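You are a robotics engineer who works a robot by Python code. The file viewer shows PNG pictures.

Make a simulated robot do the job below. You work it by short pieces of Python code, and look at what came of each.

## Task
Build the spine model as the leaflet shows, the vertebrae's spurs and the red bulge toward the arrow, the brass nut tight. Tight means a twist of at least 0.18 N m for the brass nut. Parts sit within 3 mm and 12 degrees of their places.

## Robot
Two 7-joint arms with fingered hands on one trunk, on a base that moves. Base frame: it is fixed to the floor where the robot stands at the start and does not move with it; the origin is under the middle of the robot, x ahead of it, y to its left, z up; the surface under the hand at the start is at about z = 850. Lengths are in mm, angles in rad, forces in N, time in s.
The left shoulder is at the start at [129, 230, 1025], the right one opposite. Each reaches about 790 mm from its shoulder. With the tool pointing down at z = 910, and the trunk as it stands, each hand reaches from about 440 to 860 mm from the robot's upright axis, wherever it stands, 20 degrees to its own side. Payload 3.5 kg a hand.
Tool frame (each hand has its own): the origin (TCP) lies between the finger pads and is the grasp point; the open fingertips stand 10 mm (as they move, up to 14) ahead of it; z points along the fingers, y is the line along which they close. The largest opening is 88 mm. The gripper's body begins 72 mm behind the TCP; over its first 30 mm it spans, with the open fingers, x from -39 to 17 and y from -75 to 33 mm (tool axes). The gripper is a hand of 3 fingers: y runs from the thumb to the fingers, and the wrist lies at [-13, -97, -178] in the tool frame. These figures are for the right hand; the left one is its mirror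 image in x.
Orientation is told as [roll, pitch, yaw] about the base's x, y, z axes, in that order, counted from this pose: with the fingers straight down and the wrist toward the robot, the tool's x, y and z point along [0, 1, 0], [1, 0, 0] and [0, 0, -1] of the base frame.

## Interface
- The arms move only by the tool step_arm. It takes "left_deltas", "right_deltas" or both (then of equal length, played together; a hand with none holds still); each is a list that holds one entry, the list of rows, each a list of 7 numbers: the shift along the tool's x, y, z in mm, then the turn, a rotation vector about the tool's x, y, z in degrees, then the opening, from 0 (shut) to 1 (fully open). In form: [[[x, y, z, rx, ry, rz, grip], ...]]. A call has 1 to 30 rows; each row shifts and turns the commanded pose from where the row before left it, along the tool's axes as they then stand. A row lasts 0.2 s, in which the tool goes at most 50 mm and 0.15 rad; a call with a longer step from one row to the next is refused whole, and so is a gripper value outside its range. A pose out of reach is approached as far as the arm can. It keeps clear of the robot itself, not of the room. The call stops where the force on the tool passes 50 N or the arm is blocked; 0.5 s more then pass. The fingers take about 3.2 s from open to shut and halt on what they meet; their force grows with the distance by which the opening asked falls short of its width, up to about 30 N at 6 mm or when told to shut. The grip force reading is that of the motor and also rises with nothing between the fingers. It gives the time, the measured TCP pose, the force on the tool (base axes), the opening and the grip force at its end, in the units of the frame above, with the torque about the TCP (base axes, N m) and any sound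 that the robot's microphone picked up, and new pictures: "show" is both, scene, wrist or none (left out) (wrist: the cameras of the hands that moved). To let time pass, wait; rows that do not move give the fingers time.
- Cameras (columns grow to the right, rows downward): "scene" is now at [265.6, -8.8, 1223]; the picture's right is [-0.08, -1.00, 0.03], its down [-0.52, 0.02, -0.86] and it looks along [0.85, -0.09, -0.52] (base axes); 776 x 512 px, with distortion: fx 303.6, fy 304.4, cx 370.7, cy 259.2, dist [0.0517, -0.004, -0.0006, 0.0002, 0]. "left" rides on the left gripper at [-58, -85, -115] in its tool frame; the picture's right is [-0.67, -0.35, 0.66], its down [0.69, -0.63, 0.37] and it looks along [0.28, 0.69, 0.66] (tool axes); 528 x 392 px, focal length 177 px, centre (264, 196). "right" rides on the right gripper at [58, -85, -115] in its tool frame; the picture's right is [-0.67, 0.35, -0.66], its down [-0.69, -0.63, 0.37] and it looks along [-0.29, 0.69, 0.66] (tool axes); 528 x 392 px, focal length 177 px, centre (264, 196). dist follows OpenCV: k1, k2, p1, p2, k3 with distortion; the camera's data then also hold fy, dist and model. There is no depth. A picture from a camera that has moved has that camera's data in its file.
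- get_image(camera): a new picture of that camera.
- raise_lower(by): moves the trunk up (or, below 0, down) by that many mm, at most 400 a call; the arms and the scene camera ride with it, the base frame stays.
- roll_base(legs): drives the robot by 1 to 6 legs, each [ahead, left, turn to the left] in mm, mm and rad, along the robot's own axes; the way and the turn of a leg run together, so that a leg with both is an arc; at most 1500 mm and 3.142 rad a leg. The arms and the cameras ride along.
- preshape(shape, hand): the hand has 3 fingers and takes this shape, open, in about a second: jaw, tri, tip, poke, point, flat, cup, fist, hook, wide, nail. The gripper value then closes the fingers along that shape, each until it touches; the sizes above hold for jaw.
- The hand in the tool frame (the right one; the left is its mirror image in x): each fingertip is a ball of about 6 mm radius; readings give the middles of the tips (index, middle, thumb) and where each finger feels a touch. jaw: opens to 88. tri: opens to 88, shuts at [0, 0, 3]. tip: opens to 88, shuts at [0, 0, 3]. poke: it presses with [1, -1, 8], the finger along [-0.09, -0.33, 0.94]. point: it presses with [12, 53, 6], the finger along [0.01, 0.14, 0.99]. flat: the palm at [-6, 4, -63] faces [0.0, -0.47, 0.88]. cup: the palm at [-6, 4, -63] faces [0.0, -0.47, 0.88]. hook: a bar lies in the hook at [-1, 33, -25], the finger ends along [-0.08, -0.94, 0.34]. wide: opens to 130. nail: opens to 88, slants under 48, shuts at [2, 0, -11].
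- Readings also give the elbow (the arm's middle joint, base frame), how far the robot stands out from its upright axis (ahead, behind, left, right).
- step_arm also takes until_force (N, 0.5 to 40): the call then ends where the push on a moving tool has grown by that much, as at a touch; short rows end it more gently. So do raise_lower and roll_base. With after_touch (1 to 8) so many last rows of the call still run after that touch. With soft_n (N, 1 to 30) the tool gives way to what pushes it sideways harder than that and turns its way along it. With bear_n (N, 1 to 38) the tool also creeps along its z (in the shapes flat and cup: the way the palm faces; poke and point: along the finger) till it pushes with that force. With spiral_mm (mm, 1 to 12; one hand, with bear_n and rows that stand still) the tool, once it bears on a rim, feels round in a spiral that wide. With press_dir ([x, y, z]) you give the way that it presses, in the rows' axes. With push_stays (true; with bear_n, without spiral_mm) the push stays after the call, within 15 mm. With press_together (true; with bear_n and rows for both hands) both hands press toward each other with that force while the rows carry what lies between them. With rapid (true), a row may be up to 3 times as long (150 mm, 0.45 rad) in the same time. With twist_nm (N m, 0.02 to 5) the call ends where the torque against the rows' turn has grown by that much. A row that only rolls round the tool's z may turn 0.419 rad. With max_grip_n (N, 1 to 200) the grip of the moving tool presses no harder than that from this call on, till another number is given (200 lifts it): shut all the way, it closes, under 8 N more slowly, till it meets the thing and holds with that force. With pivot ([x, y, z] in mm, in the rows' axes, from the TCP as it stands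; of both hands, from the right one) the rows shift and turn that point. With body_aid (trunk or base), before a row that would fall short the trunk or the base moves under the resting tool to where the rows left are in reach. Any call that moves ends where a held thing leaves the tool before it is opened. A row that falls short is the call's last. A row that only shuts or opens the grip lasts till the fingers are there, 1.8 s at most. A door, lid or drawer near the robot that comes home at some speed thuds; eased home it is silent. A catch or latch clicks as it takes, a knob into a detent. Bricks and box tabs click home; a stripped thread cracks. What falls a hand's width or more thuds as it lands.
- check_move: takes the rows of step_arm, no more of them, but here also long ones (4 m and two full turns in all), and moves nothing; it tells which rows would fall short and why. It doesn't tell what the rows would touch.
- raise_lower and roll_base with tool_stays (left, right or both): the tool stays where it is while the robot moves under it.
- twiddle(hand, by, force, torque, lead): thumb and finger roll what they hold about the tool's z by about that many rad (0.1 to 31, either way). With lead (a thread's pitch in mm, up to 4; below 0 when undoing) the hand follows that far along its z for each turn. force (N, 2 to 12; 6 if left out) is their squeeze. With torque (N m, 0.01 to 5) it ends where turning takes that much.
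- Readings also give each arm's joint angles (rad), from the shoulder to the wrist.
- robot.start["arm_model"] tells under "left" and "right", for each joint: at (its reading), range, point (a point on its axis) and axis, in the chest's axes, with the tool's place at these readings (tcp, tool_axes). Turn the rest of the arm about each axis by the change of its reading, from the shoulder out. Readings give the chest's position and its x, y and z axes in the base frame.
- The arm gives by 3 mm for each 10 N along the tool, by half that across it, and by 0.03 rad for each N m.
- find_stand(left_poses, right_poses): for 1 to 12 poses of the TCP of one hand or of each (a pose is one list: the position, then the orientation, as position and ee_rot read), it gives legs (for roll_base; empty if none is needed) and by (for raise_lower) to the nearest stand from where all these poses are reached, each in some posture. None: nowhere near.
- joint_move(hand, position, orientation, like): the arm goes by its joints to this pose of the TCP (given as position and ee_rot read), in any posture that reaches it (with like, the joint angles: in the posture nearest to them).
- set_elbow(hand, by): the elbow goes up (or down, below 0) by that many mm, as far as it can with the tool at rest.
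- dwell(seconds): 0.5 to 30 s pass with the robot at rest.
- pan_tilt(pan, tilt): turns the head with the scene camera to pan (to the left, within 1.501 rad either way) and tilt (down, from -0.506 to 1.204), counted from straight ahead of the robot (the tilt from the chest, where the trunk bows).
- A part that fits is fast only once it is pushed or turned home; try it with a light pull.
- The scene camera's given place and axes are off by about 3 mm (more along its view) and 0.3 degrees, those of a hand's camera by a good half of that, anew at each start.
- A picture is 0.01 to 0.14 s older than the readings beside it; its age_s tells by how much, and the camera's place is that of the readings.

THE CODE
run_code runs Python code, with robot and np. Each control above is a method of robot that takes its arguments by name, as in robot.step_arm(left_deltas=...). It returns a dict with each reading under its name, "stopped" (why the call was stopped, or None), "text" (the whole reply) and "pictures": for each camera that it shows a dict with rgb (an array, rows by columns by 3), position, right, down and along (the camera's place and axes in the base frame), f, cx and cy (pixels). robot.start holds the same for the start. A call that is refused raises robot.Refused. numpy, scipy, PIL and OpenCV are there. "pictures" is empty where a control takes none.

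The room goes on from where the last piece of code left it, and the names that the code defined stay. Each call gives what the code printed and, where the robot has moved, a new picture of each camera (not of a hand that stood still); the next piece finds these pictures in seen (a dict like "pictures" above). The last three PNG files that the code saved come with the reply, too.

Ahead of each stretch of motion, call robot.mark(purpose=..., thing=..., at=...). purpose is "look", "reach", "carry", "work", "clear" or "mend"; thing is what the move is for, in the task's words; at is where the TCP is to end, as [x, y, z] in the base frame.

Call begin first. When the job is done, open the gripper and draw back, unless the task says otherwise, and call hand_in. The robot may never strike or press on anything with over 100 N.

Request:
begin()

```text
The code runs in /workdir/runs/start0.
time_s: 0.0
left_position: [549.7, 95.3, 1161.3]
left_ee_rot: [0.0, 0.002, 0.003]
left_ft_force: [-0.2, 0.0, 0.0]
left_ft_torque: [-0.01, 0.03, 0.02]
left_grip_width: 87.5
left_grip_force: 0.1
left_shape: jaw
left_fingertips: [[-5.1, 49.3, 2.3], [8.2, 49.9, 3.1], [0.0, -50.0, 0.9]]
left_joint angles: [2.433, 1.004, -1.168, 1.517, 2.335, -2.192, 1.827]
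left_elbow: [348.6, 338.4, 1198.5]
right_position: [413.6, -218.7, 1210.7]
right_ee_rot: [0.001, 0.002, 0.001]
right_ft_force: [0.7, -0.8, 0.8]
right_ft_torque: [0.01, -0.04, -0.02]
right_grip_width: 87.7
right_grip_force: 0.0
right_shape: jaw
right_fingertips: [[5.2, 49.2, 2.3], [-9.3, 50.9, 3.2], [-0.1, -50.3, 0.7]]
right_joint angles: [2.859, 1.473, -1.417, 1.817, -2.073, 2.325, -3.011]
right_elbow: [227.3, -443.5, 1219.7]
trunk travel left (down, up): [-100.0, 355.0]
robot x, y, heading: [-4.6, -1.5, 0.001]
stands out: [615.0, 241.0, 408.0, 509.0]
chest position: [72.7, -0.4, 1008.8]
chest axes: [[0.9448, 0.0002, -0.3276], [0.0, 1.0, 0.0005], [0.3276, -0.0005, 0.9448]]
head pan, tilt: [-0.087, 0.211]
at 0 s; pictures: scene, right, left
```

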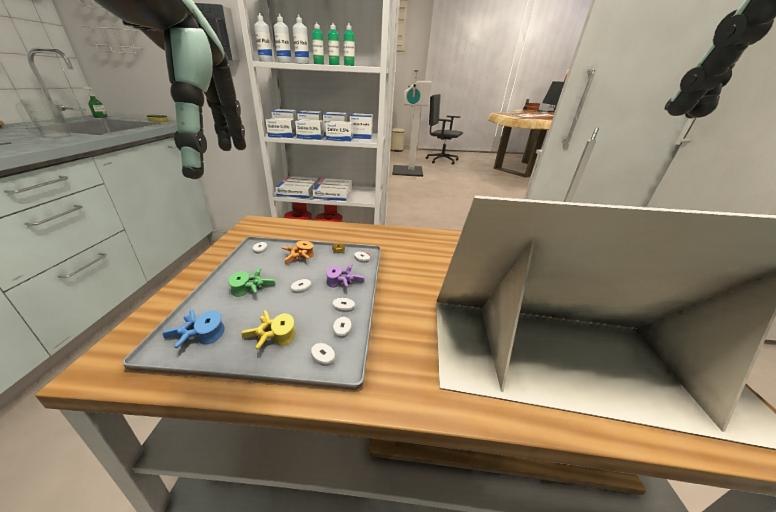

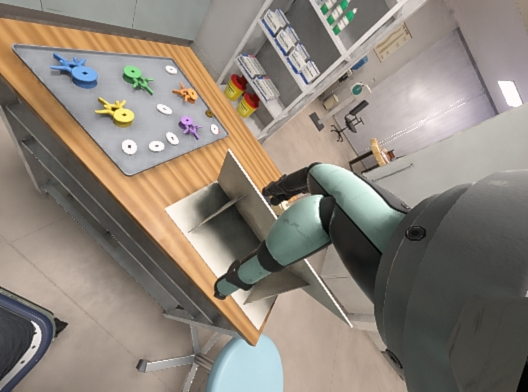

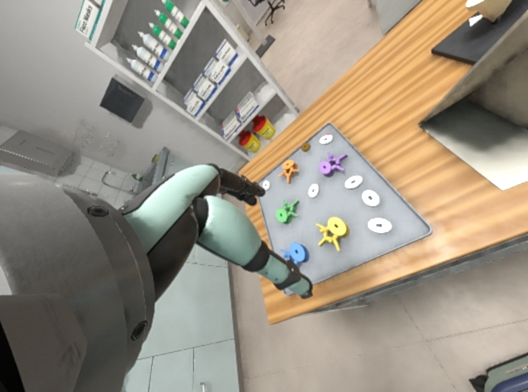

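```python
import numpy as np, cv2
from PIL import Image
print(robot.start.keys())
P=robot.start['pictures']
for k,v in P.items():
    print(k,{a:b for a,b in v.items() if a!='rgb'})
def up(p,name,box=None,s=2):
    im=Image.fromarray(p['rgb'] if isinstance(p,dict) else p)
    if box: im=im.crop(box)
    im=im.resize((int(im.width*s),int(im.height*s)),Image.LANCZOS); im.save(name)
up(P['scene'],'a.png',(110,220,400,400),5)
up(P['left'],'b.png',None,3)
up(P['right'],'c.png',None,3)
print(robot.start['arm_model'])
print(robot.start['text'])
```

```text
dict_keys(['stopped', 'text', 'time_s', 'left_position', 'left_ee_rot', 'left_ft_force', 'left_ft_torque', 'left_grip_width', 'left_grip_force', 'left_shape', 'left_fingertips', 'left_joint angles', 'left_elbow', 'right_position', 'right_ee_rot', 'right_ft_force', 'right_ft_torque', 'right_grip_width', 'right_grip_force', 'right_shape', 'right_fingertips', 'right_joint angles', 'right_elbow', 'trunk travel left (down, up)', 'robot x, y, heading', 'stands out', 'chest position', 'chest axes', 'head pan, tilt', 'pictures', 'arm_model'])
scene {'position': array([ 265.6,   -8.8, 1223. ]), 'right': array([-0.0826, -0.9962,  0.0281]), 'down': array([-0.5172,  0.0187, -0.8556]), 'along': array([ 0.8518, -0.0852, -0.5168]), 'f': 303.6, 'cx': 370.7, 'cy': 259.2, 'fy': 304.4, 'dist': array([ 0.0517, -0.004 , -0.0006,  0.0002,  0.    ]), 'model': 'radial', 'age_s': 0.105}
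right {'position': array([ 329.1, -159.4, 1325.8]), 'right': array([ 0.3481, -0.671 ,  0.6546]), 'down': array([-0.6303, -0.6844, -0.3664]), 'along': array([ 0.694 , -0.2851, -0.6612]), 'f': 177.1, 'cx': 264.0, 'cy': 196.0, 'age_s': 0.105}
left {'position': array([ 464.5,   39. , 1274.4]), 'right': array([-0.3495, -0.6704, -0.6545]), 'down': array([-0.6303,  0.6851, -0.3652]), 'along': array([ 0.6933,  0.2849, -0.662 ]), 'f': 177.1, 'cx': 264.0, 'cy': 196.0, 'age_s': 0.114}
{'left': {'at': [2.43212, 1.00269, -1.1685, 1.51669, 2.3356, -2.19196, 1.82649], 'range': [[-1.15192, 2.96706], [-0.40143, 2.56563], [-2.56563, 2.56563], [0.03491, 2.51327], [-2.86234, 2.86234], [-2.86234, 2.86234], [-3.00197, 3.00197]], 'point': [[35.6, 173.5, 0.1], [48.4, 230.6, 33.6], [93.0, 270.9, 101.0], [199.7, 339.7, 271.7], [224.3, 275.8, 339.0], [246.6, 109.8, 437.6], [292.4, 109.8, 407.1]], 'axis': [[0.0011, -0.9555, -0.2951], [-0.7613, -0.1921, 0.6192], [-0.494, -0.4466, -0.746], [0.865, -0.1654, -0.4738], [-0.1148, 0.8539, -0.5077], [-0.8812, 0.218, -0.4194], [-0.8318, 0.0001, 0.5551]], 'slides': [False, False, False, False, False, False, False], 'tcp': [396.8, 97.1, 301.8], 'tool_axes': [[-0.0006, 1.0, -0.0012], [0.9439, 0.001, 0.3302], [0.3302, -0.0009, -0.9439]]}, 'right': {'at': [2.85833, 1.47376, -1.41721, 1.81724, -2.07363, 2.32478, -3.01104], 'range': [[-1.15192, 2.96706], [-0.40143, 2.56563], [-2.56563, 2.56563], [0.03491, 2.51327], [-2.86234, 2.86234], [-2.86234, 2.86234], [-3.00197, 3.00197]], 'point': [[35.5, -172.5, 0.3], [40.9, -228.3, 37.6], [50.4, -298.0, 94.3], [75.6, -442.1, 248.8], [86.3, -385.5, 325.5], [101.0, -228.9, 439.8], [146.7, -229.0, 409.3]], 'axis': [[-0.0014, -0.9552, 0.296], [0.9613, -0.0829, -0.2629], [0.1053, -0.771, 0.6281], [-0.9889, -0.0147, 0.1477], [0.0758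, 0.8056, 0.5877], [0.3536, 0.8585, -0.3713], [0.832, -0.0001, -0.5548]], 'slides': [False, False, False, False, False, False, False], 'tcp': [251.2, -216.3, 304.0], 'tool_axes': [[0.0001, 1.0, 0.0], [0.9438, -0.0001, 0.3305], [0.3305, -0.0001, -0.9438]]}}
time_s: 0.0
left_position: [549.7, 95.3, 1161.3]
left_ee_rot: [0.0, 0.002, 0.003]
left_ft_force: [-0.2, 0.0, 0.0]
left_ft_torque: [-0.01, 0.03, 0.02]
left_grip_width: 87.5
left_grip_force: 0.1
left_shape: jaw
left_fingertips: [[-5.1, 49.3, 2.3], [8.2, 49.9, 3.1], [0.0, -50.0, 0.9]]
left_joint angles: [2.433, 1.004, -1.168, 1.517, 2.335, -2.192, 1.827]
left_elbow: [348.6, 338.4, 1198.5]
right_position: [413.6, -218.7, 1210.7]
right_ee_rot: [0.001, 0.002, 0.001]
right_ft_force: [0.7, -0.8, 0.8]
right_ft_torque: [0.01, -0.04, -0.02]
right_grip_width: 87.7
right_grip_force: 0.0
right_shape: jaw
right_fingertips: [[5.2, 49.2, 2.3], [-9.3, 50.9, 3.2], [-0.1, -50.3, 0.7]]
right_joint angles: [2.859, 1.473, -1.417, 1.817, -2.073, 2.325, -3.011]
right_elbow: [227.3, -443.5, 1219.7]
trunk travel left (down, up): [-100.0, 355.0]
robot x, y, heading: [-4.6, -1.5, 0.001]
stands out: [615.0, 241.0, 408.0, 509.0]
chest position: [72.7, -0.4, 1008.8]
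chest axes: [[0.9448, 0.0002, -0.3276], [0.0, 1.0, 0.0005], [0.3276, -0.0005, 0.9448]]
head pan, tilt: [-0.087, 0.211]
at 0 s; pictures: a.png, b.png, c.png
```

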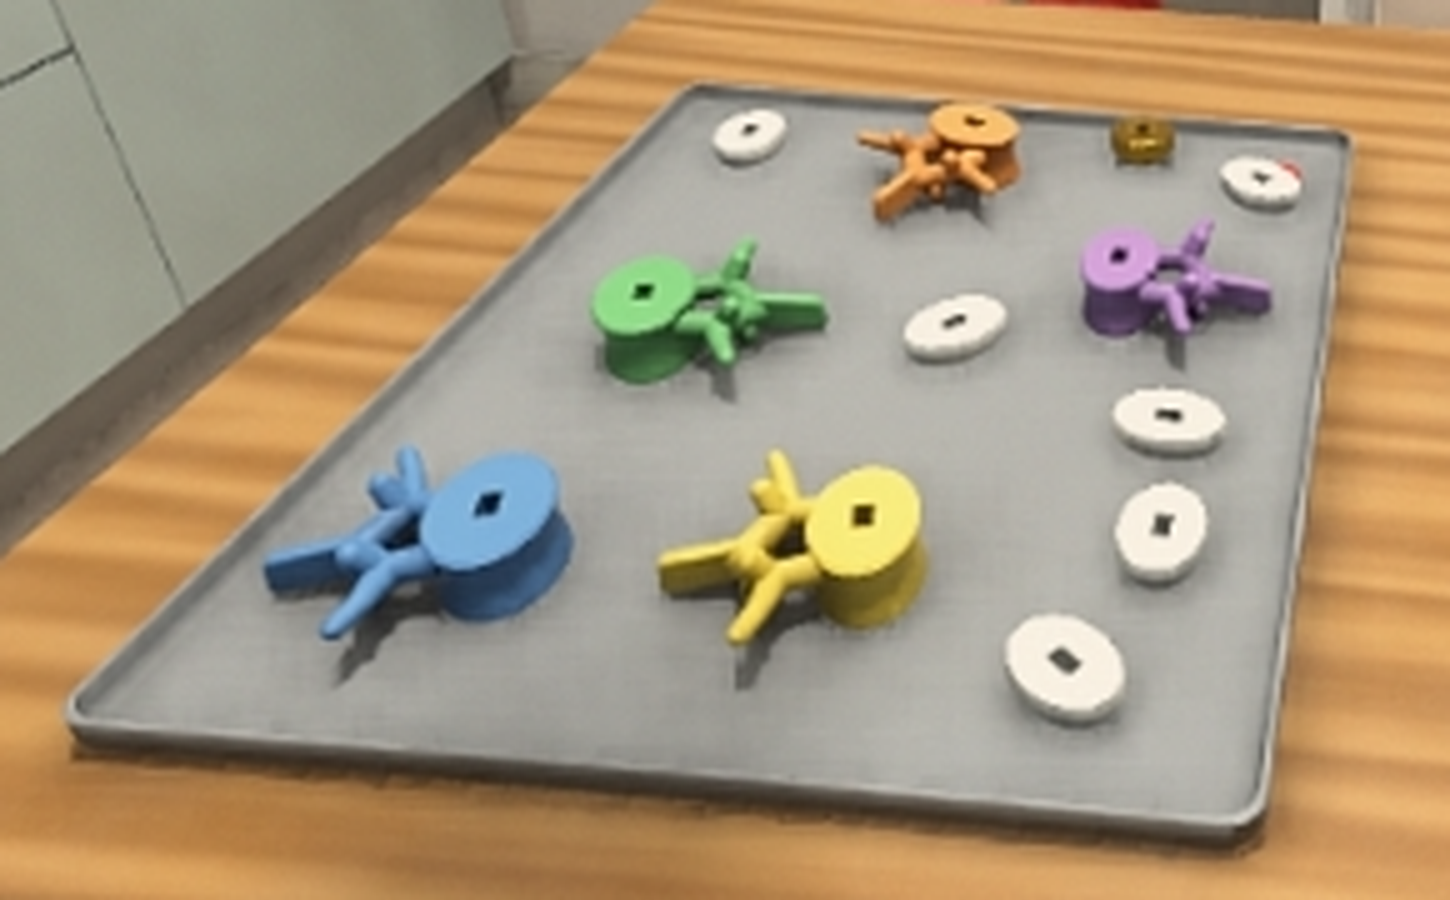

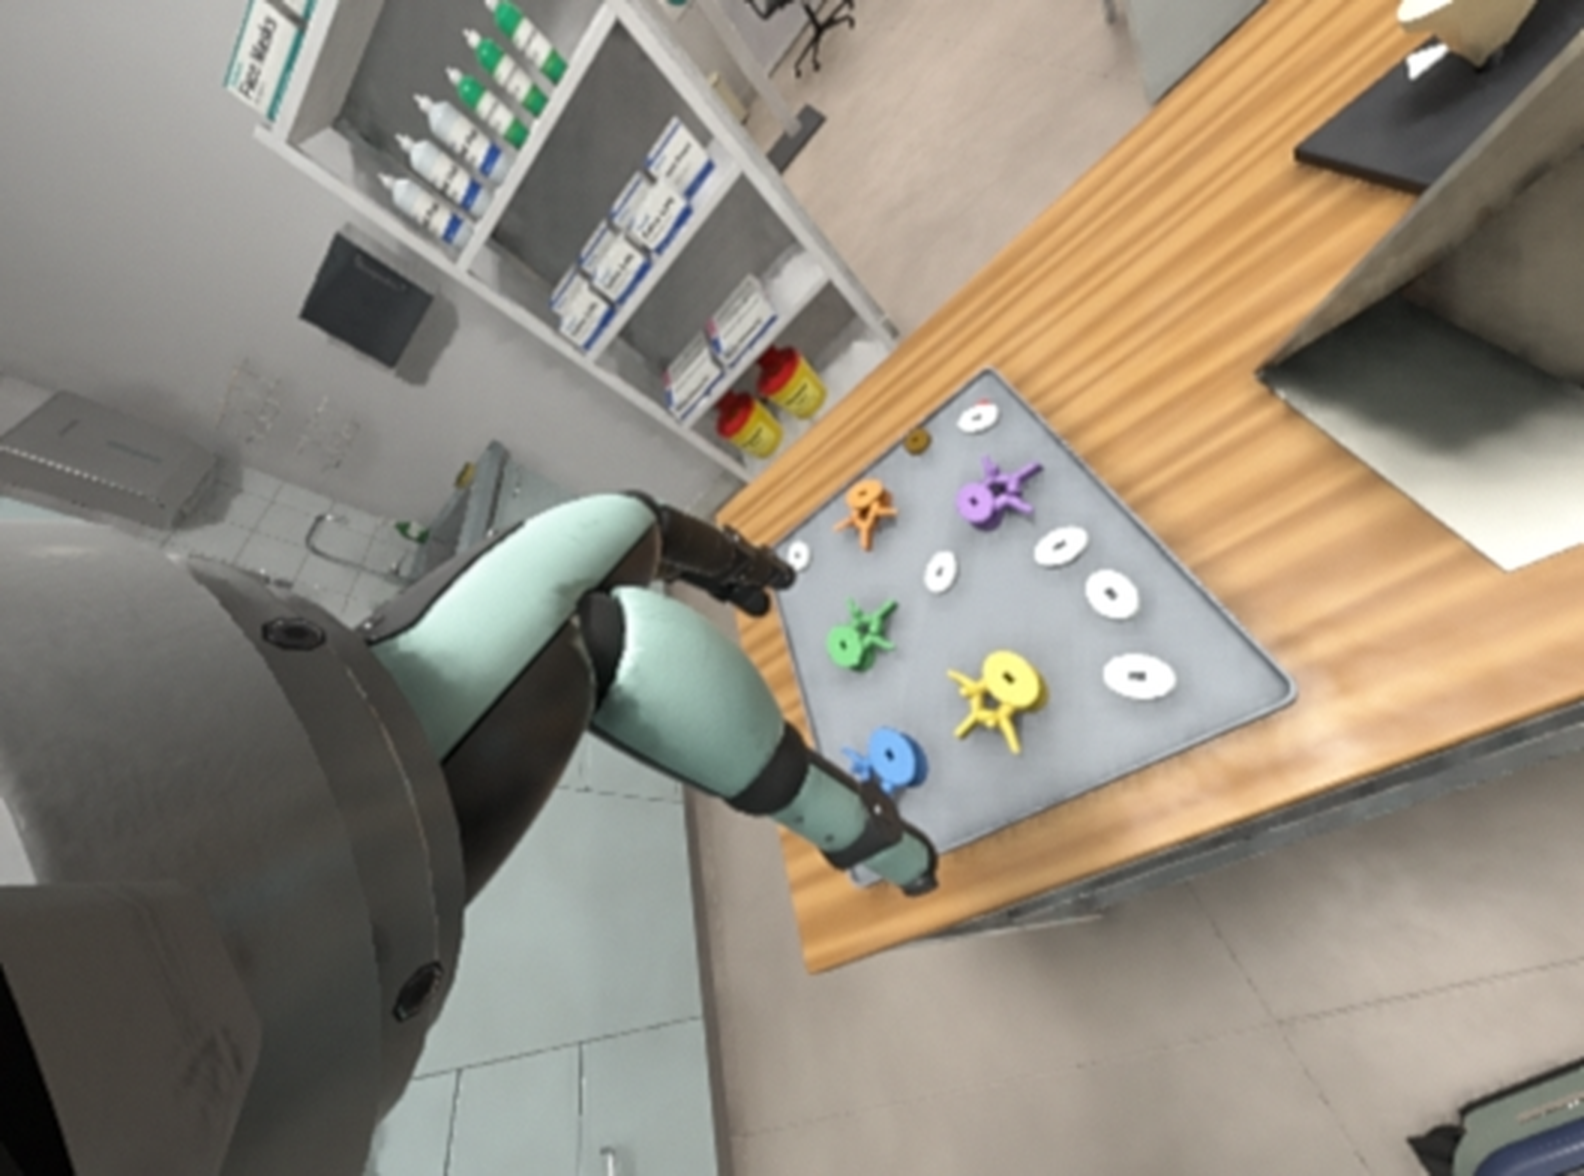

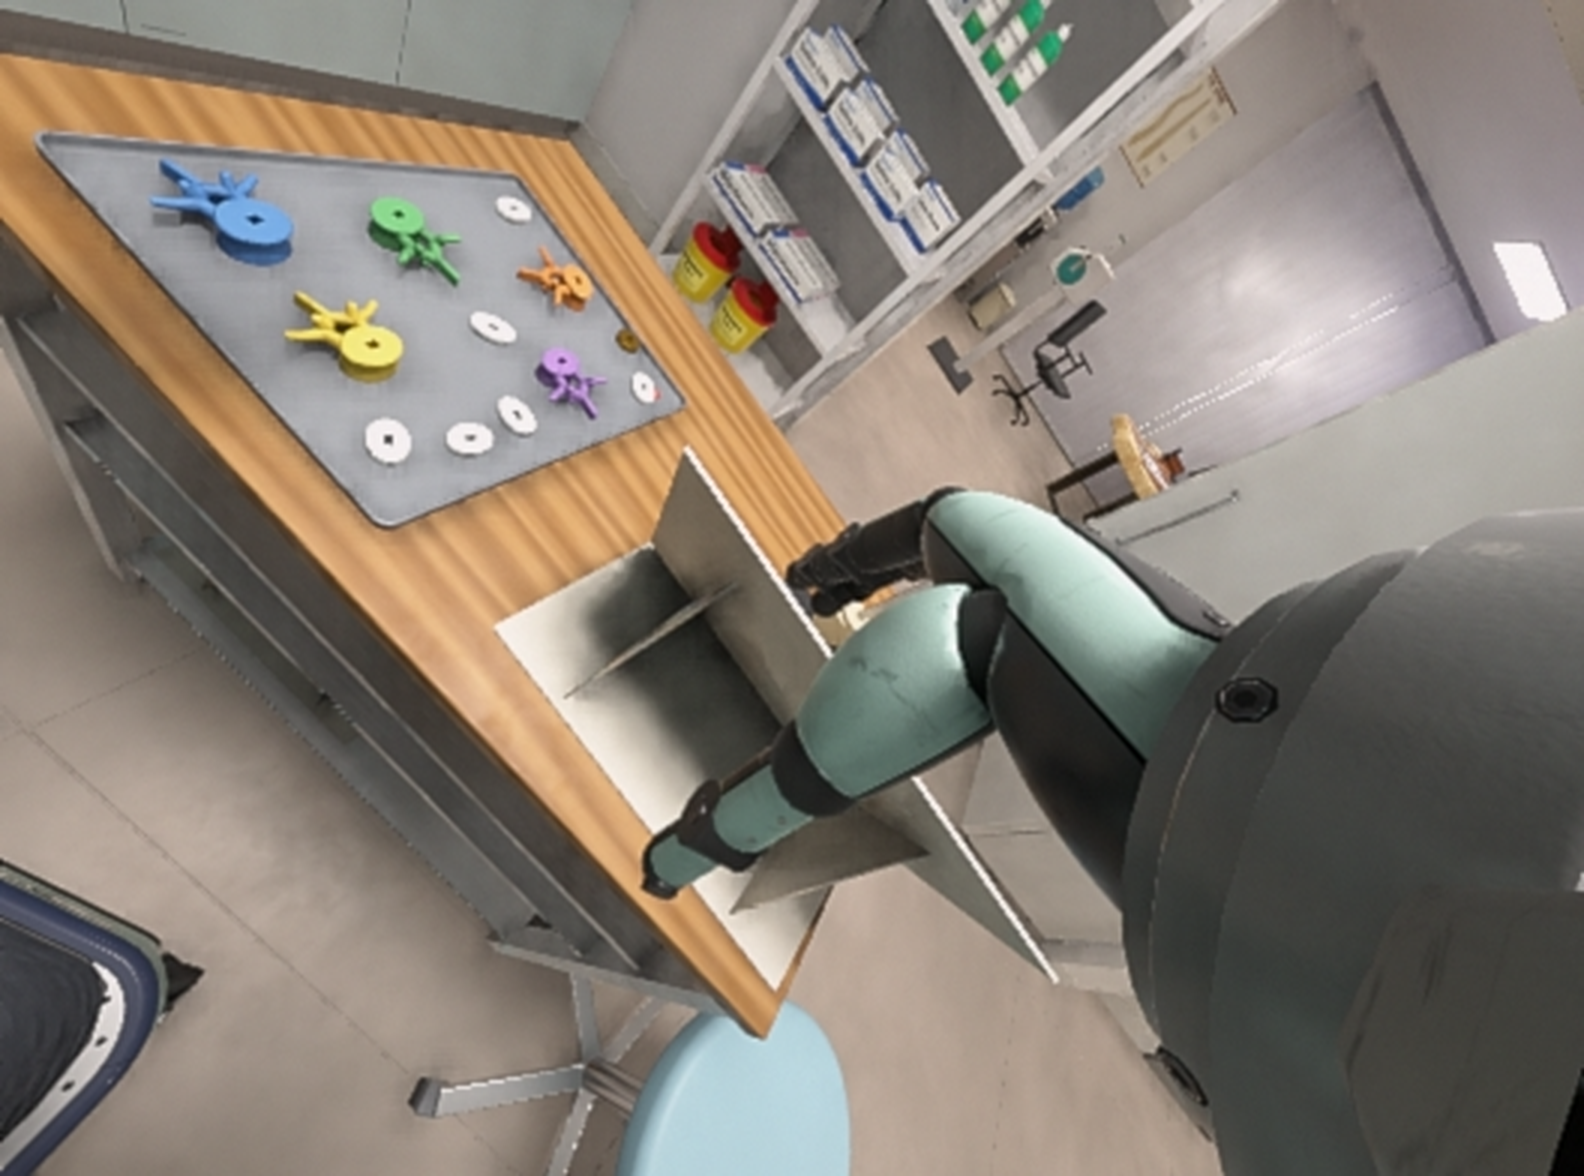

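```python
def ray(p,u,v):
    fx=p['f']; fy=p.get('fy',fx)
    if 'dist' in p:
        K=np.array([[fx,0,p['cx']],[0,fy,p['cy']],[0,0,1]])
        x,y=cv2.undistortPointsIter(np.array([[[u,v]]],float),K,np.array(p['dist']),None,None,(3,50,1e-9))[0,0]
    else: x,y=(u-p['cx'])/fx,(v-p['cy'])/fy
    d=np.array(p['right'])*x+np.array(p['down'])*y+np.array(p['along'])
    return d/np.linalg.norm(d)
def onz(p,u,v,z):
    d=ray(p,u,v); o=np.array(p['position']); return o+d*(z-o[2])/d[2]
def proj(p,X):
    X=np.asarray(X,float); D=X-np.array(p['position'])
    z=D@np.array(p['along']); x=D@np.array(p['right'])/z; y=D@np.array(p['down'])/z
    if 'dist' in p:
        k1,k2,p1,p2,k3=p['dist']; r2=x*x+y*y; g=1+k1*r2+k2*r2**2+k3*r2**3
        bad=r2>4
        x,y=x*g+2*p1*x*y+p2*(r2+2*x*x), y*g+p1*(r2+2*y*y)+2*p2*x*y
        x=np.where(bad,-99,x)
    x=np.where(z<=0,-99,x)
    return np.stack([p['f']*x+p['cx'],p.get('fy',p['f'])*y+p['cy']],-1)
def tri(obs):
    A=np.zeros((3,3));b=np.zeros(3)
    for p,u,v in obs:
        d=ray(p,u,v);M=np.eye(3)-np.outer(d,d);A+=M;b+=M@np.array(p['position'])
    X=np.linalg.solve(A,b)
    return X,[np.round(proj(p,X)-[u,v],1) for p,u,v in obs]
def ortho(p,z,xr,yr,s):
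    # picture: up = +x, left = +y
    xs=np.arange(xr[1],xr[0],-1/s); ys=np.arange(yr[1],yr[0],-1/s)
    X,Y=np.meshgrid(xs,ys,indexing='ij')
    uv=proj(p,np.stack([X,Y,np.full_like(X,z)],-1)).astype(np.float32)
    return cv2.remap(p['rgb'],uv[...,0],uv[...,1],cv2.INTER_CUBIC)
np.set_printoptions(precision=2,suppress=True)
S0,L0,R0=P['scene'],P['left'],P['right']
print('table near-left',tri([(S0,36,396),(L0,808/3,970/3)]))
print('table far-left',tri([(S0,248,215),(L0,718/3,516/3),(R0,570/3,140/3)]))
print('tray near right',tri([(S0,361,385),(L0,1293/3,692/3),(R0,385/3,526/3)]))
print('table near right',onz(R0,765/3,1036/3,850))
print('far edge',onz(S0,460,231,850),onz(L0,1270/3,0,850))
print('leaflet top left',tri([(S0,475,197),(R0,688/3,448/3)]))
print('leaflet base',onz(S0,441,389,850),onz(S0,437,303,850),onz(R0,778/3,988/3,850))
print('stand corner',onz(L0,1296/3,153/3,860))
print('shelf foot',onz(L0,897/3,338/3,0),onz(R0,778/3,425/3,0))
print('cabinet corner',onz(L0,1153/3,100/3,0))
print('left cabinets',onz(S0,0,410,0),onz(S0,215,240,0))
print('stool foot',onz(R0,425/3,1100/3,30),onz(R0,590/3,1075/3,80))
```

```text
table near-left (array([570.11, 394.33, 836.67]), [array([ 4.1, -0.2]), array([-1. ,  1.1])])
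table far-left (array([1138.56,  271.92,  853.62]), [array([0.9, 0.2]), array([-0.7, -0.3]), array([-0.7,  0.2])])
tray near right (array([540.48, -28.3 , 851.4 ]), [array([-0.1, -0. ]), array([-0.1, -0.5]), array([-0.4,  0.1])])
table near right [ 397.78 -552.07  850.  ]
far edge [1025.27 -337.27  850.  ] [1004.07 -500.59  850.  ]
leaflet top left (array([ 573.65, -151.08, 1112.06]), [array([0.1, 0.1]), array([ 0. , -0.1])])
leaflet base [ 528.78 -139.53  850.  ] [ 712.93 -185.06  850.  ] [ 433.95 -549.63  850.  ]
stand corner [ 834.23 -345.12  860.  ]
shelf foot [2358.73 -310.63    0.  ] [2386.05 -293.96    0.  ]
cabinet corner [ 2174.27 -1282.67     0.  ]
left cabinets [1177.92 1363.94    0.  ] [2634.74 1060.95    0.  ]
stool foot [ 193.15 -584.55   30.  ] [ 313.01 -816.65   80.  ]
at 0 s; pictures: none, as the robot has not moved
```

```python
robot.mark(purpose="look",thing="the way round the table to the leaflet",at=[549.7,95.3,1161.3])
r=robot.pan_tilt(pan=1.05,tilt=0.45)
print(r['text']); S1=r['pictures']['scene']
o=ortho(S1,0,(-1000,3000),(-1500,2500),0.25); o0=ortho(S0,0,(-1000,3000),(-1500,2500),0.25)
m=o.sum(2)==0; o[m]=o0[m]
Image.fromarray(o).save('a.png')
```

```text
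time_s: 1.8
left_position: [549.5, 95.3, 1161.4]
left_ee_rot: [0.0, 0.002, 0.003]
left_ft_force: [0.0, 1.2, 0.3]
left_ft_torque: [0.01, -0.04, 0.01]
left_grip_width: 87.5
left_grip_force: 0.1
left_shape: jaw
left_fingertips: [[-5.1, 49.3, 2.3], [8.2, 49.9, 3.1], [0.0, -50.0, 0.9]]
left_joint angles: [2.433, 1.002, -1.169, 1.515, 2.337, -2.192, 1.826]
left_elbow: [352.1, 338.9, 1200.9]
right_position: [413.3, -218.7, 1210.6]
right_ee_rot: [0.001, 0.002, 0.001]
right_ft_force: [0.3, 0.2, -0.1]
right_ft_torque: [-0.01, -0.01, 0.03]
right_grip_width: 87.7
right_grip_force: 0.0
right_shape: jaw
right_fingertips: [[5.2, 49.2, 2.3], [-9.3, 50.9, 3.2], [-0.1, -50.3, 0.7]]
right_joint angles: [2.859, 1.475, -1.417, 1.817, -2.073, 2.325, -3.011]
right_elbow: [227.3, -443.5, 1219.7]
trunk travel left (down, up): [-100.0, 355.0]
robot x, y, heading: [-4.6, -1.5, 0.001]
stands out: [614.0, 241.0, 408.0, 509.0]
chest position: [72.7, -0.4, 1008.8]
chest axes: [[0.9448, 0.0002, -0.3275], [0.0, 1.0, 0.0005], [0.3275, -0.0004, 0.9448]]
head pan, tilt: [1.049, 0.45]
at 2 s; pictures: scene, a.png
```

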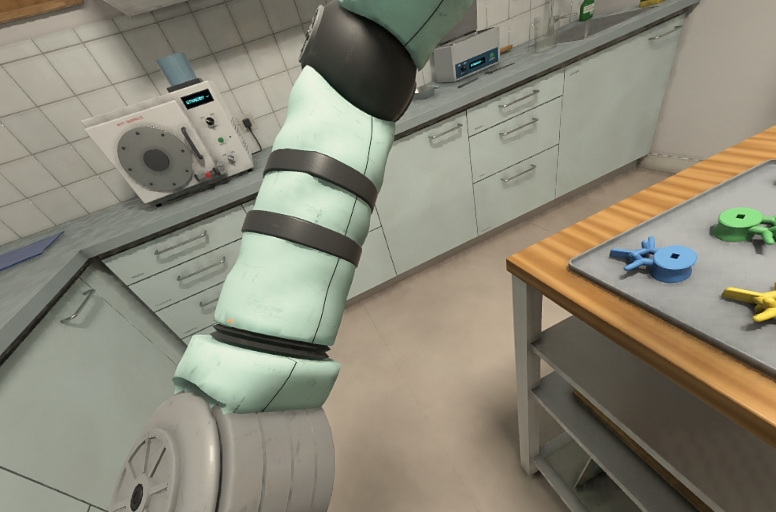

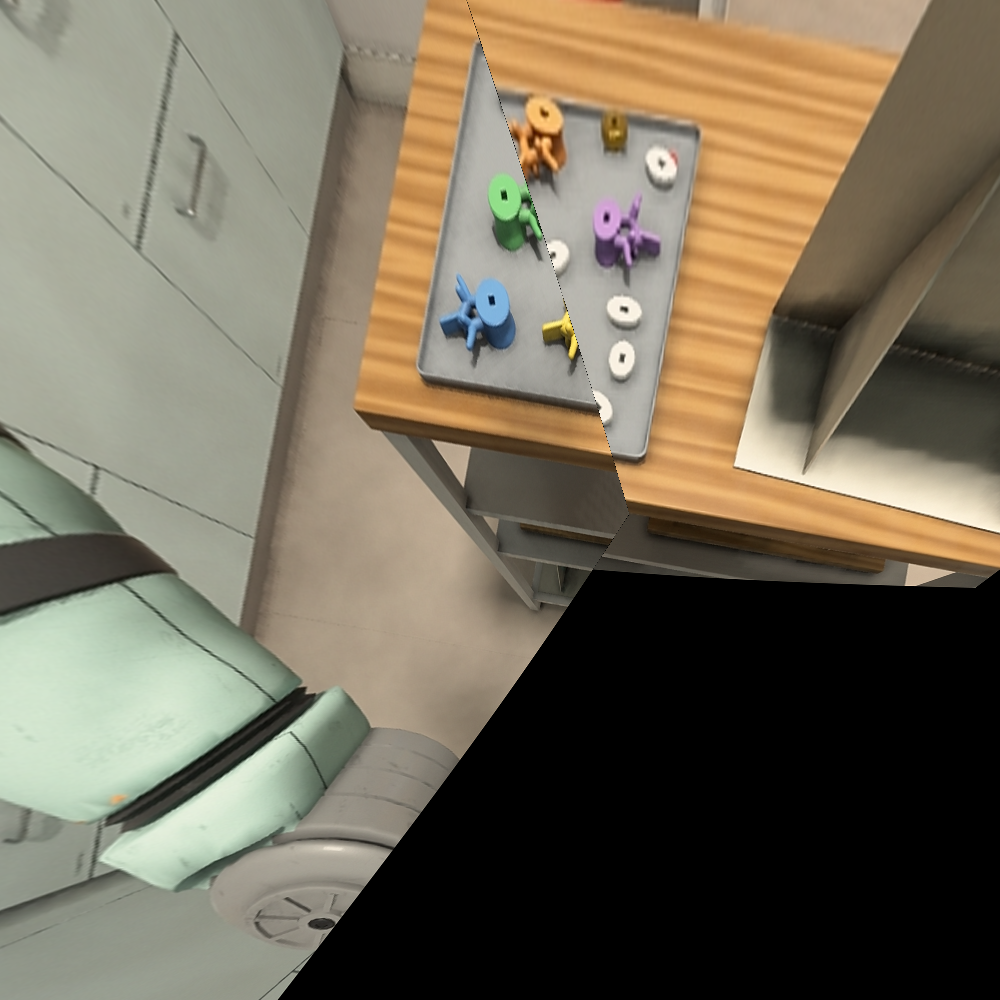

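```python
print(S1['position'])
print('corner',tri([(S0,36,396),(S1,506,260),(L0,808/3,970/3)]), onz(S1,506,260,850), onz(S0,36,396,850))
A=np.array([562,385.]); th=np.arctan2(272-385,1138-562); print(np.degrees(th))
ex=np.array([np.cos(th),np.sin(th)]); ey=np.array([-ex[1],ex[0]])
def T(P): d=np.array(P)[:2]-A; return np.array([d@ex,d@ey])
print('robot',T([0,0]))
for z in (850,900,950):
    print(z,'counter inner corner',T(onz(S1,84,251,z)),T(onz(S1,0,348,z)),T(onz(S1,250,193,z)),T(onz(S1,460,105,z)),T(onz(S1,690,5,z)))
print('toe',T(onz(S1,352,305,0)),T(onz(S1,637,166,0)))
print('wall',T(onz(S1,670,171,0)))
print('shelf',T([2370,-300]),'cab',T([2174,-1282]),'stool',T([313,-817]),'near right',T([398,-552]),'far',T([1025,-337]),'stand',T([834,-345]),'leaflet top',T([573,-151]))
print('base corner',onz(R0,160/3,950/3,250),onz(R0,200/3,970/3,50),onz(L0,1410/3,1140/3,50),onz(L0,1460/3,1110/3,200))
```

```text
[ 213.8   79.1 1217.4]
corner (array([569.09, 391.31, 838.42]), [array([ 5.4, -0.5]), array([-0.9, -0.8]), array([-0.5,  1.1])]) [557.38 379.13 850.  ] [559.81 385.02 850.  ]
-11.0993575535491
robot [-477.37 -485.99]
850 counter inner corner [-1176.46  1118.95] [-1124.88   515.64] [-465.67 1018.94] [ 581.88 1026.27] [1842.69 1001.77]
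900 counter inner corner [-1054.84   916.7 ] [-1010.28   395.49] [-440.78  830.3 ] [464.21 836.63] [1553.43  815.47]
950 counter inner corner [-933.22  714.44] [-895.68  275.35] [-415.89  641.65] [346.53 646.99] [1264.17  629.16]
toe [-269.15 1058.74] [1874.58 1084.38]
wall [1887.82  903.86]
shelf [1906.05 -324.13] cab [ 1902.76 -1325.49] stool [  -12.94 -1227.45] near right [  19.45 -951.05] far [ 593.33 -619.36] stand [ 407.45 -663.98] leaflet top [ 113.98 -523.86]
base corner [ 233.89 -129.62  250.  ] [ 215.68 -182.17   50.  ] [214.5  186.31  50.  ] [251.57 106.08 200.  ]
at 2 s; pictures: none, as the robot has not moved
```

```python
def leg(p0,p1):
    x0,y0,h0=p0; x1,y1,h1=p1; t=h1-h0
    c,s=np.cos(h0),np.sin(h0); d=np.array([c*(x1-x0)+s*(y1-y0),-s*(x1-x0)+c*(y1-y0)])
    if abs(t)>1e-6:
        V=np.array([[np.sin(t),-(1-np.cos(t))],[1-np.cos(t),np.sin(t)]])/t; d=np.linalg.solve(V,d)
    return [float(d[0]),float(d[1]),float(t)]
def W(X,Y,h): p=A+ex*X+ey*Y; return (p[0],p[1],h+th)
way=[(-4.6,-1.5,0.001),W(-480,0,0),W(0,480,-np.pi/2),W(520,480,-np.pi/2),W(1000,0,-np.pi),W(1000,-600,-np.pi)]
legs=[leg(a,b) for a,b in zip(way,way[1:])]; print(np.array(legs),way[-1])
e=way[-1]
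robot.mark(purpose="reach",thing="the spine model's stand and the leaflet",at=[e[0]+np.cos(e[2])*418+np.sin(e[2])*217,e[1]+np.sin(e[2])*418-np.cos(e[2])*217,1210])
r=robot.roll_base(legs=legs); print(r['text'])
robot.mark(purpose="look",thing="the leaflet",at=r['right_position'])
r=robot.pan_tilt(pan=0.15,tilt=0.15); S2=r['pictures']['scene']
```

```text
[[ 49.14 486.65  -0.19]
 [ -0.   753.98  -1.57]
 [ -0.   520.     0.  ]
 [  0.   753.98  -1.57]
 [  0.   600.     0.  ]] (np.float64(1427.7882445601701), np.float64(-396.28785705488787), np.float64(-3.335312987755328))
time_s: 17.9
left_position: [921.1, -374.2, 1161.3]
left_ee_rot: [0.002, 0.003, 3.001]
left_ft_force: [-0.2, 0.1, -0.3]
left_ft_torque: [-0.02, -0.04, 0.0]
left_grip_width: 87.5
left_grip_force: 0.1
left_shape: jaw
left_fingertips: [[-5.1, 49.3, 2.3], [8.2, 49.9, 3.1], [0.0, -50.0, 0.9]]
left_joint angles: [2.433, 1.002, -1.169, 1.515, 2.337, -2.192, 1.826]
left_elbow: [1086.4, -644.5, 1200.6]
right_position: [1101.3, -83.1, 1210.9]
right_ee_rot: [0.002, 0.0, 3.001]
right_ft_force: [0.7, -0.4, 0.2]
right_ft_torque: [-0.03, 0.03, 0.01]
right_grip_width: 87.7
right_grip_force: 0.2
right_shape: jaw
right_fingertips: [[5.2, 49.2, 2.3], [-9.3, 50.9, 3.2], [-0.1, -50.3, 0.7]]
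right_joint angles: [2.859, 1.473, -1.417, 1.817, -2.073, 2.325, -3.011]
right_elbow: [1319.8, 115.6, 1217.2]
trunk travel left (down, up): [-100.0, 355.0]
robot x, y, heading: [1478.6, -358.5, 3.0]
stands out: [614.0, 265.0, 407.0, 510.0]
chest position: [1409.0, -346.0, 1009.3]
chest axes: [[-0.9355, 0.1325, -0.3276], [-0.1407, -0.99, 0.0013], [-0.3241, 0.0473, 0.9448]]
head pan, tilt: [1.049, 0.45]
cut short: leg 2, 4
at 20 s; pictures: scene, right, left
```

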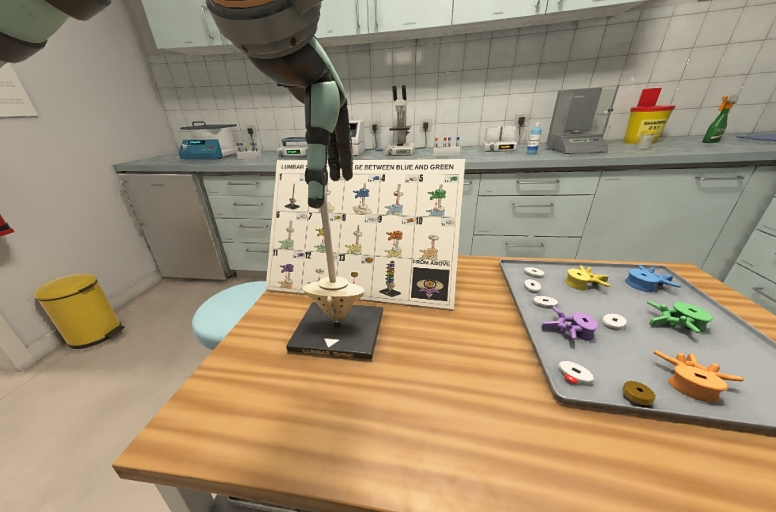

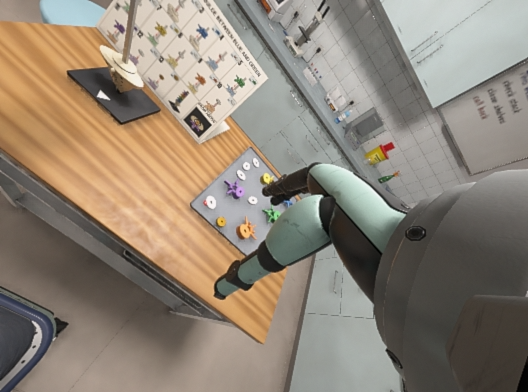

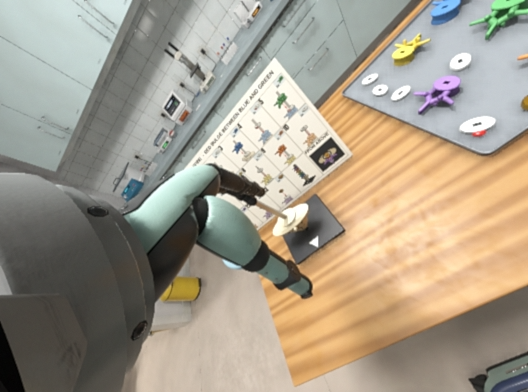

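```python
S2,L2,R2=seen['scene'],seen['left'],seen['right']
up(S2,'a.png',(255,150,475,370),6)
up(L2,'b.png',(170,45,370,275),6)
up(R2,'c.png',(55,0,285,155),6)
print(r['text'])
print({a:b for a,b in S2.items() if a!='rgb'})
```

```text
time_s: 19.5
left_position: [921.9, -375.7, 1160.8]
left_ee_rot: [0.0, 0.003, 3.001]
left_ft_force: [0.3, -0.6, 0.0]
left_ft_torque: [-0.02, 0.04, 0.01]
left_grip_width: 87.5
left_grip_force: 0.0
left_shape: jaw
left_fingertips: [[-5.1, 49.3, 2.3], [8.2, 49.9, 3.1], [0.0, -50.0, 0.9]]
left_joint angles: [2.433, 1.002, -1.169, 1.515, 2.337, -2.192, 1.826]
left_elbow: [1086.4, -644.5, 1200.6]
right_position: [1101.1, -85.2, 1209.2]
right_ee_rot: [0.002, 0.0, 3.001]
right_ft_force: [-0.4, 0.2, -0.2]
right_ft_torque: [0.0, -0.03, -0.02]
right_grip_width: 87.7
right_grip_force: 0.0
right_shape: jaw
right_fingertips: [[5.2, 49.2, 2.3], [-9.3, 50.9, 3.2], [-0.1, -50.3, 0.7]]
right_joint angles: [2.859, 1.473, -1.417, 1.817, -2.073, 2.325, -3.011]
right_elbow: [1320.1, 113.2, 1221.0]
trunk travel left (down, up): [-100.0, 355.0]
robot x, y, heading: [1478.7, -358.2, 3.0]
stands out: [614.0, 265.0, 408.0, 509.0]
chest position: [1407.7, -347.1, 1008.5]
chest axes: [[-0.9354, 0.1329, -0.3276], [-0.1408, -0.99, 0.0005], [-0.3242, 0.0466, 0.9448]]
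head pan, tilt: [0.152, 0.15]
{'position': array([1214.2, -333.4, 1228.7]), 'right': array([-0.  ,  1.  , -0.05]), 'down': array([ 0.46, -0.04, -0.89]), 'along': array([-0.89, -0.02, -0.46]), 'f': 303.6, 'cx': 370.7, 'cy': 259.2, 'fy': 304.4, 'dist': array([ 0.05, -0.  , -0.  ,  0.  ,  0.  ]), 'model': 'radial', 'age_s': 0.116}
at 20 s; pictures: a.png, b.png, c.png
```

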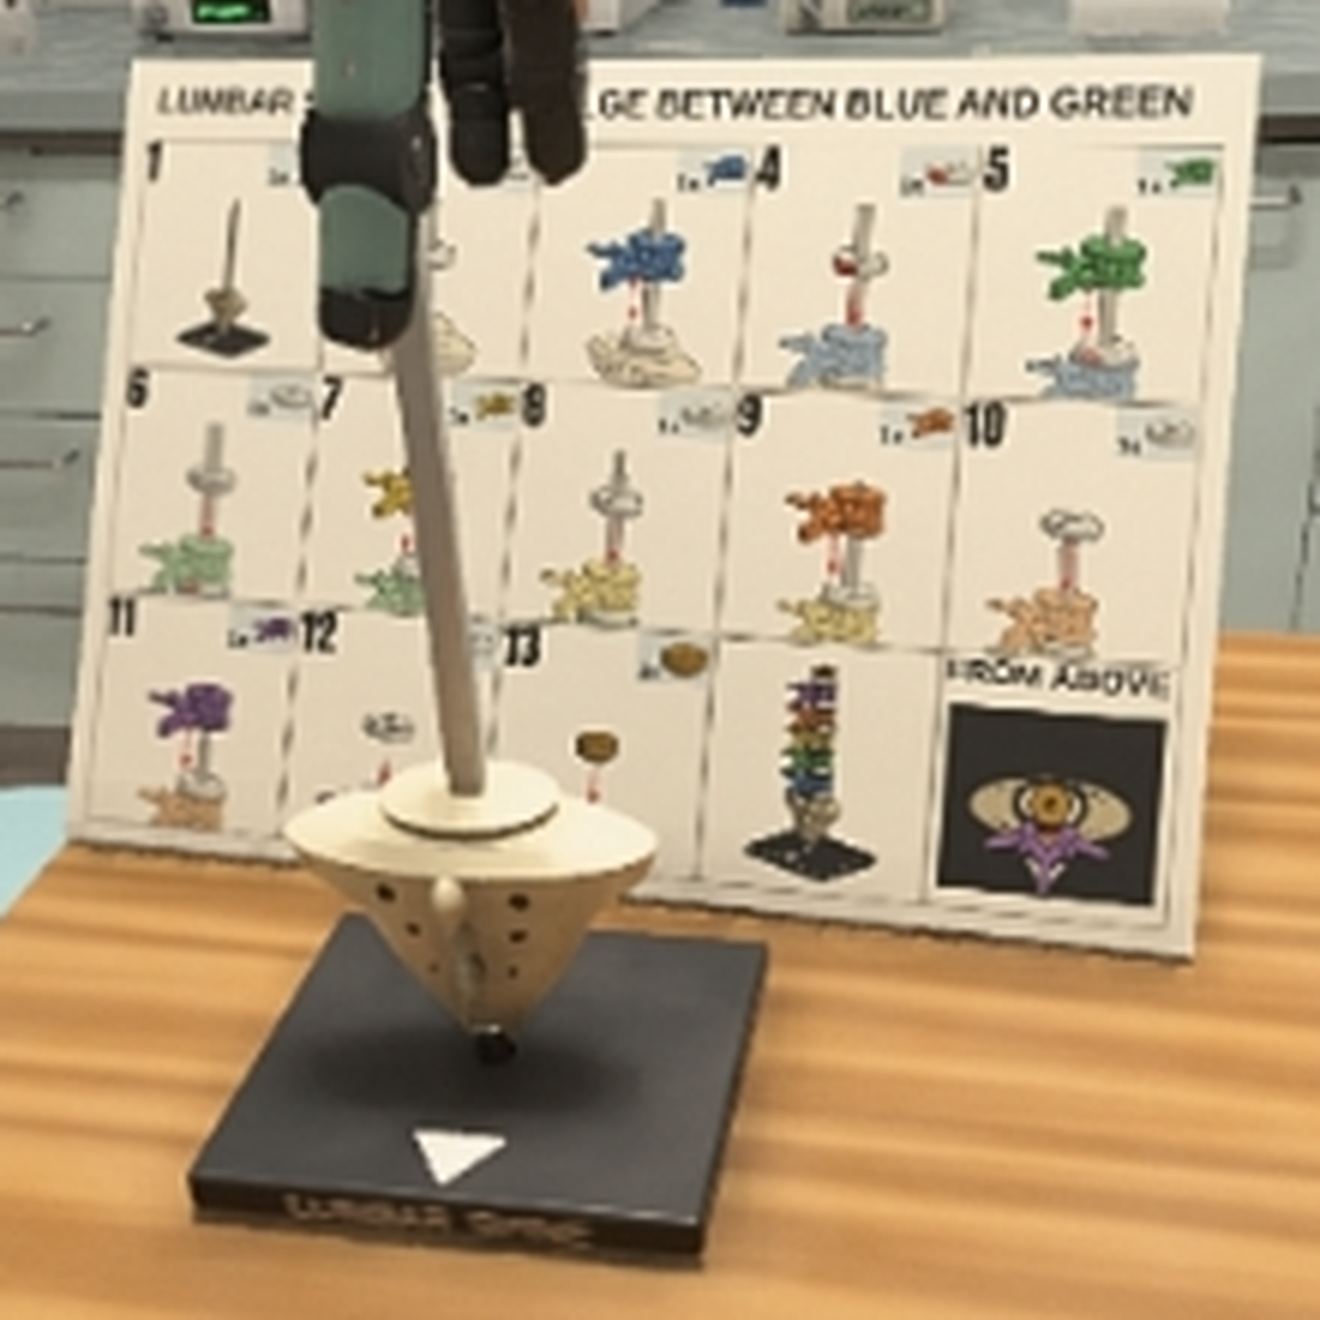

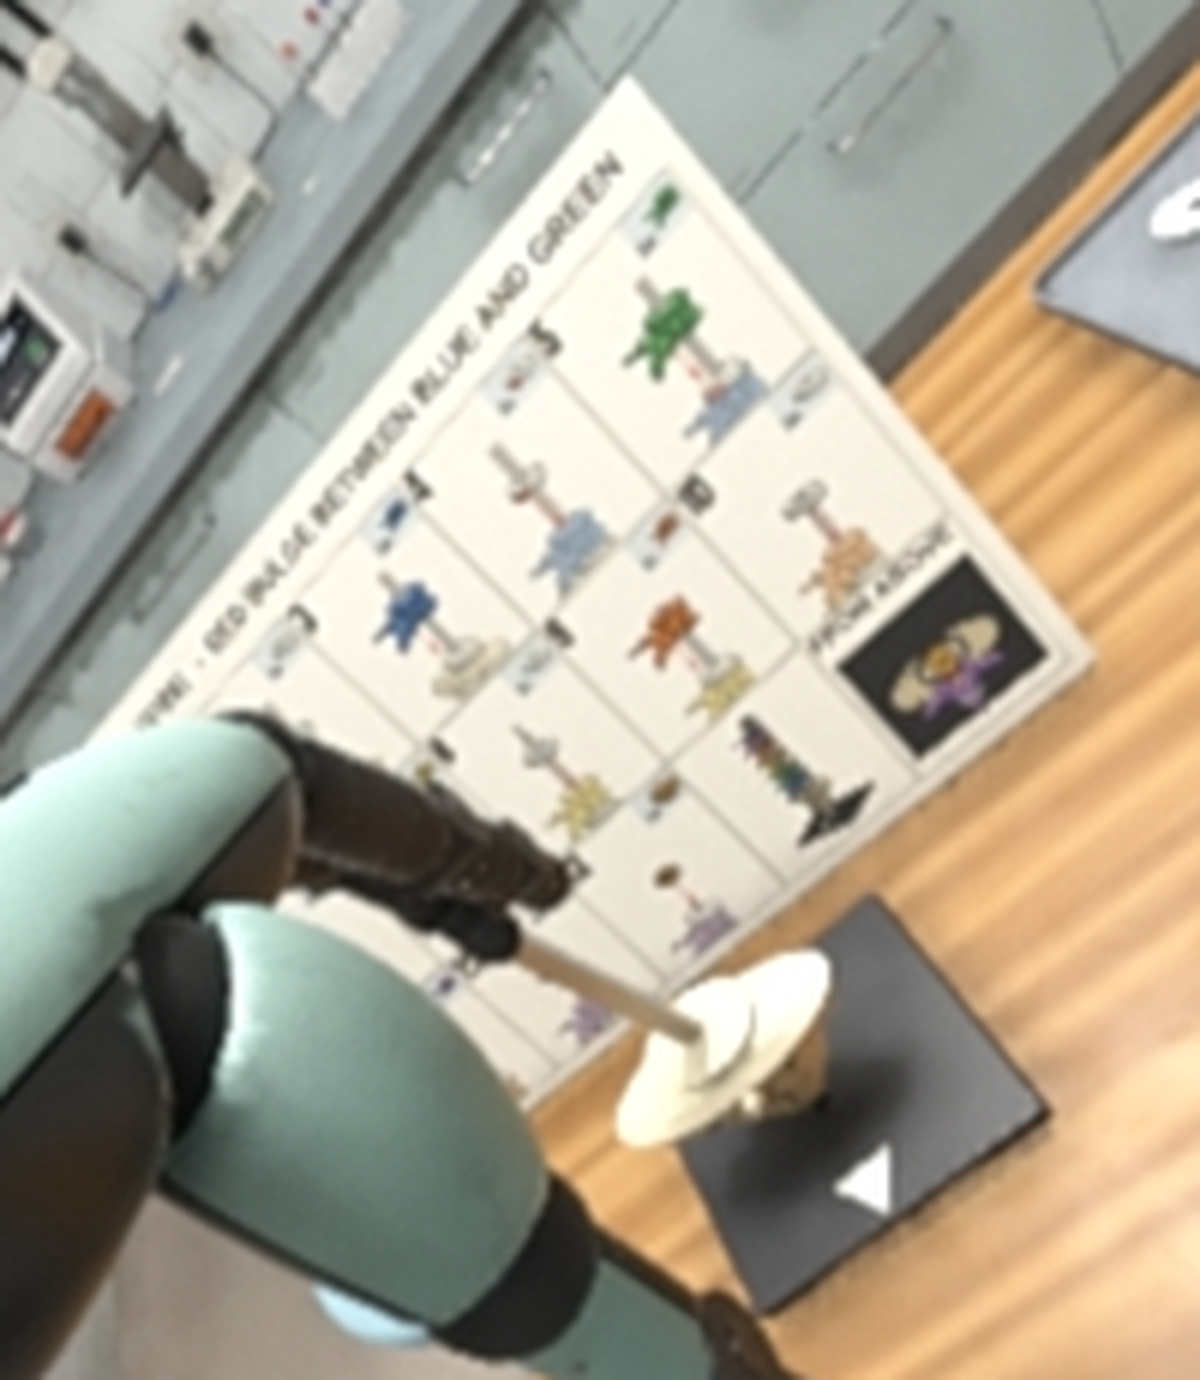

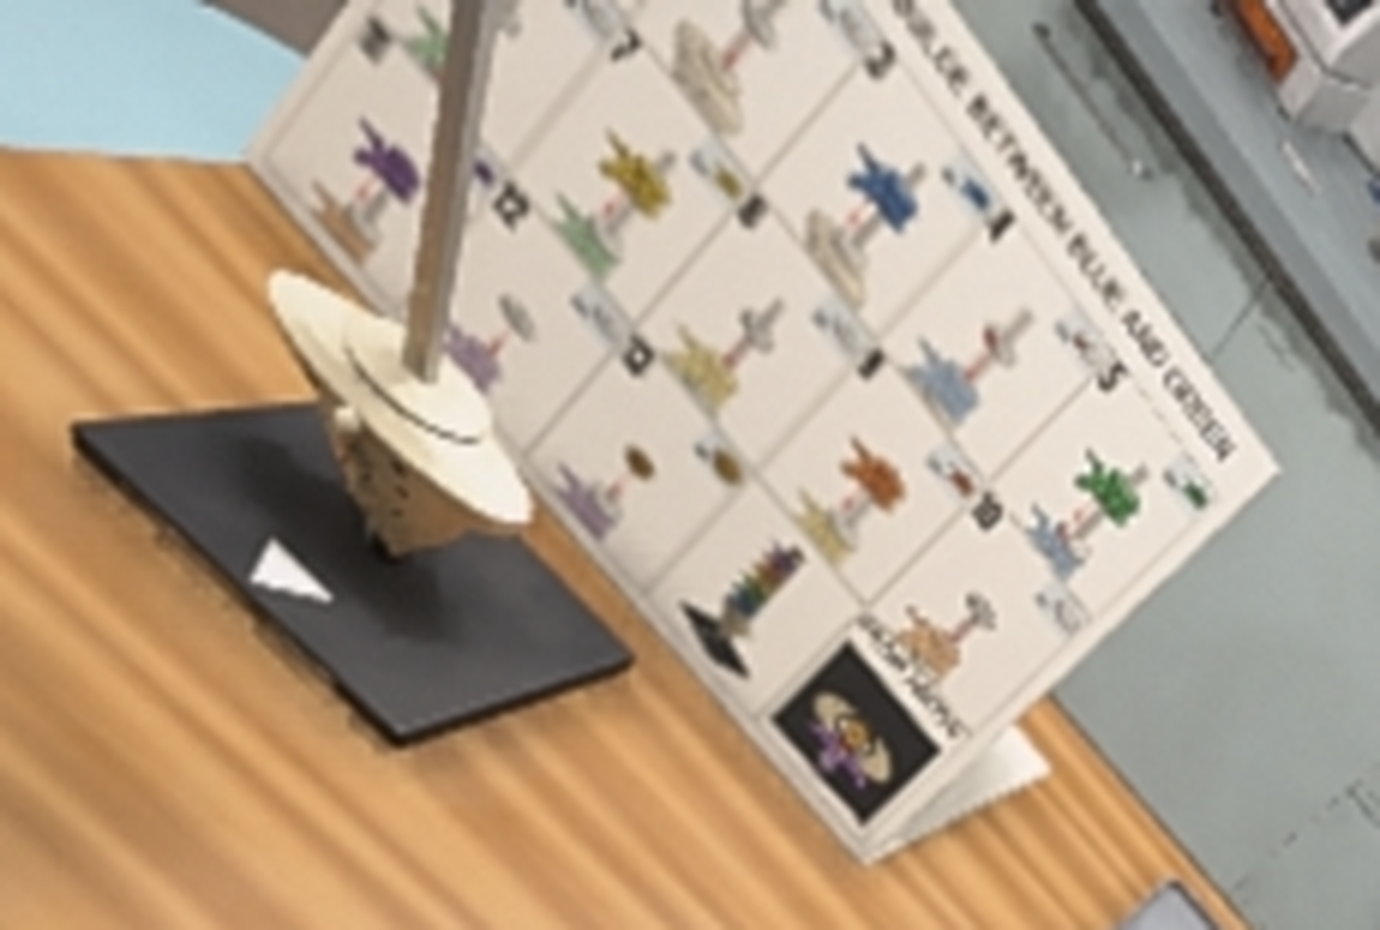

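```python
s=lambda u,v:(S2,255+u/6-.5,150+v/6-.5); l=lambda u,v:(L2,170+u/6-.5,45+v/6-.5); rr=lambda u,v:(R2,55+u/6-.5,v/6-.5)
print('rod foot',tri([s(468,790),l(697,1037),rr(421,372)]))
print('base FR',tri([s(700,1222),l(1045,1110),rr(397,733)]))
print('base FL',tri([s(190,1178),l(765,1308),rr(73,427)]))
print('base BR',tri([s(768,943),l(872,893),rr(632,657)]))
print('arrow tip',tri([s(441,1185),l(835,1190),rr(248,582)]))
print('leaflet TR',tri([s(1262,55),l(630,75),rr(1280,470)]))
def plane(o1,o2):
    n=np.cross(ray(*o1),ray(*o2)); return n/np.linalg.norm(n),np.array(o1[0]['position'])
def hit(o,pl):
    d=ray(*o);p=np.array(o[0]['position']); return p+d*((pl[1]-p)@pl[0])/(d@pl[0])
pl=plane(s(468,790),s(415,400))
for o in (rr(421,372),rr(435,280),rr(450,180),rr(463,90),rr(475,3)): print(hit(o,pl))
for o in (l(697,1037),l(520,945)): print(hit(o,pl))
up(S2,'a.png',(490,250,776,430),5)
up(S2,'b.png',(290,130,370,300),8)
```

```text
rod foot (array([ 761.97, -413.72,  952.87]), [array([0.6, 0.3]), array([-0.2,  0.5]), array([ 0.3, -0.3])])
base FR (array([ 838.71, -352.19,  858.28]), [array([-0.2,  0.2]), array([0.4, 0.7]), array([ 0.9, -0.2])])
base FL (array([ 808.45, -498.72,  853.06]), [array([1.6, 0.3]), array([-0.7,  1.7]), array([1.5, 0.2])])
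base BR (array([ 714.37, -329.15,  859.23]), [array([-0.1,  0.3]), array([0.5, 0.7]), array([ 0.9, -0.4])])
arrow tip (array([ 792.19, -438.92,  831.22]), [array([-3.5,  0.5]), array([3. , 1.8]), array([ 4.6, -1. ])])
leaflet TR (array([ 575.02, -151.41, 1112.49]), [array([-0.1,  0.4]), array([ 0.3, -0.1]), array([ 0.2, -0.4])])
[ 760.95 -414.86  950.56]
[ 760.38 -415.26  989.12]
[ 759.98 -415.61 1026.1 ]
[ 759.98 -415.83 1055.73]
[ 760.32 -415.96 1081.57]
[ 748.24 -417.09  935.92]
[ 733.07 -420.59 1028.86]
at 20 s; pictures: a.png, b.png
```

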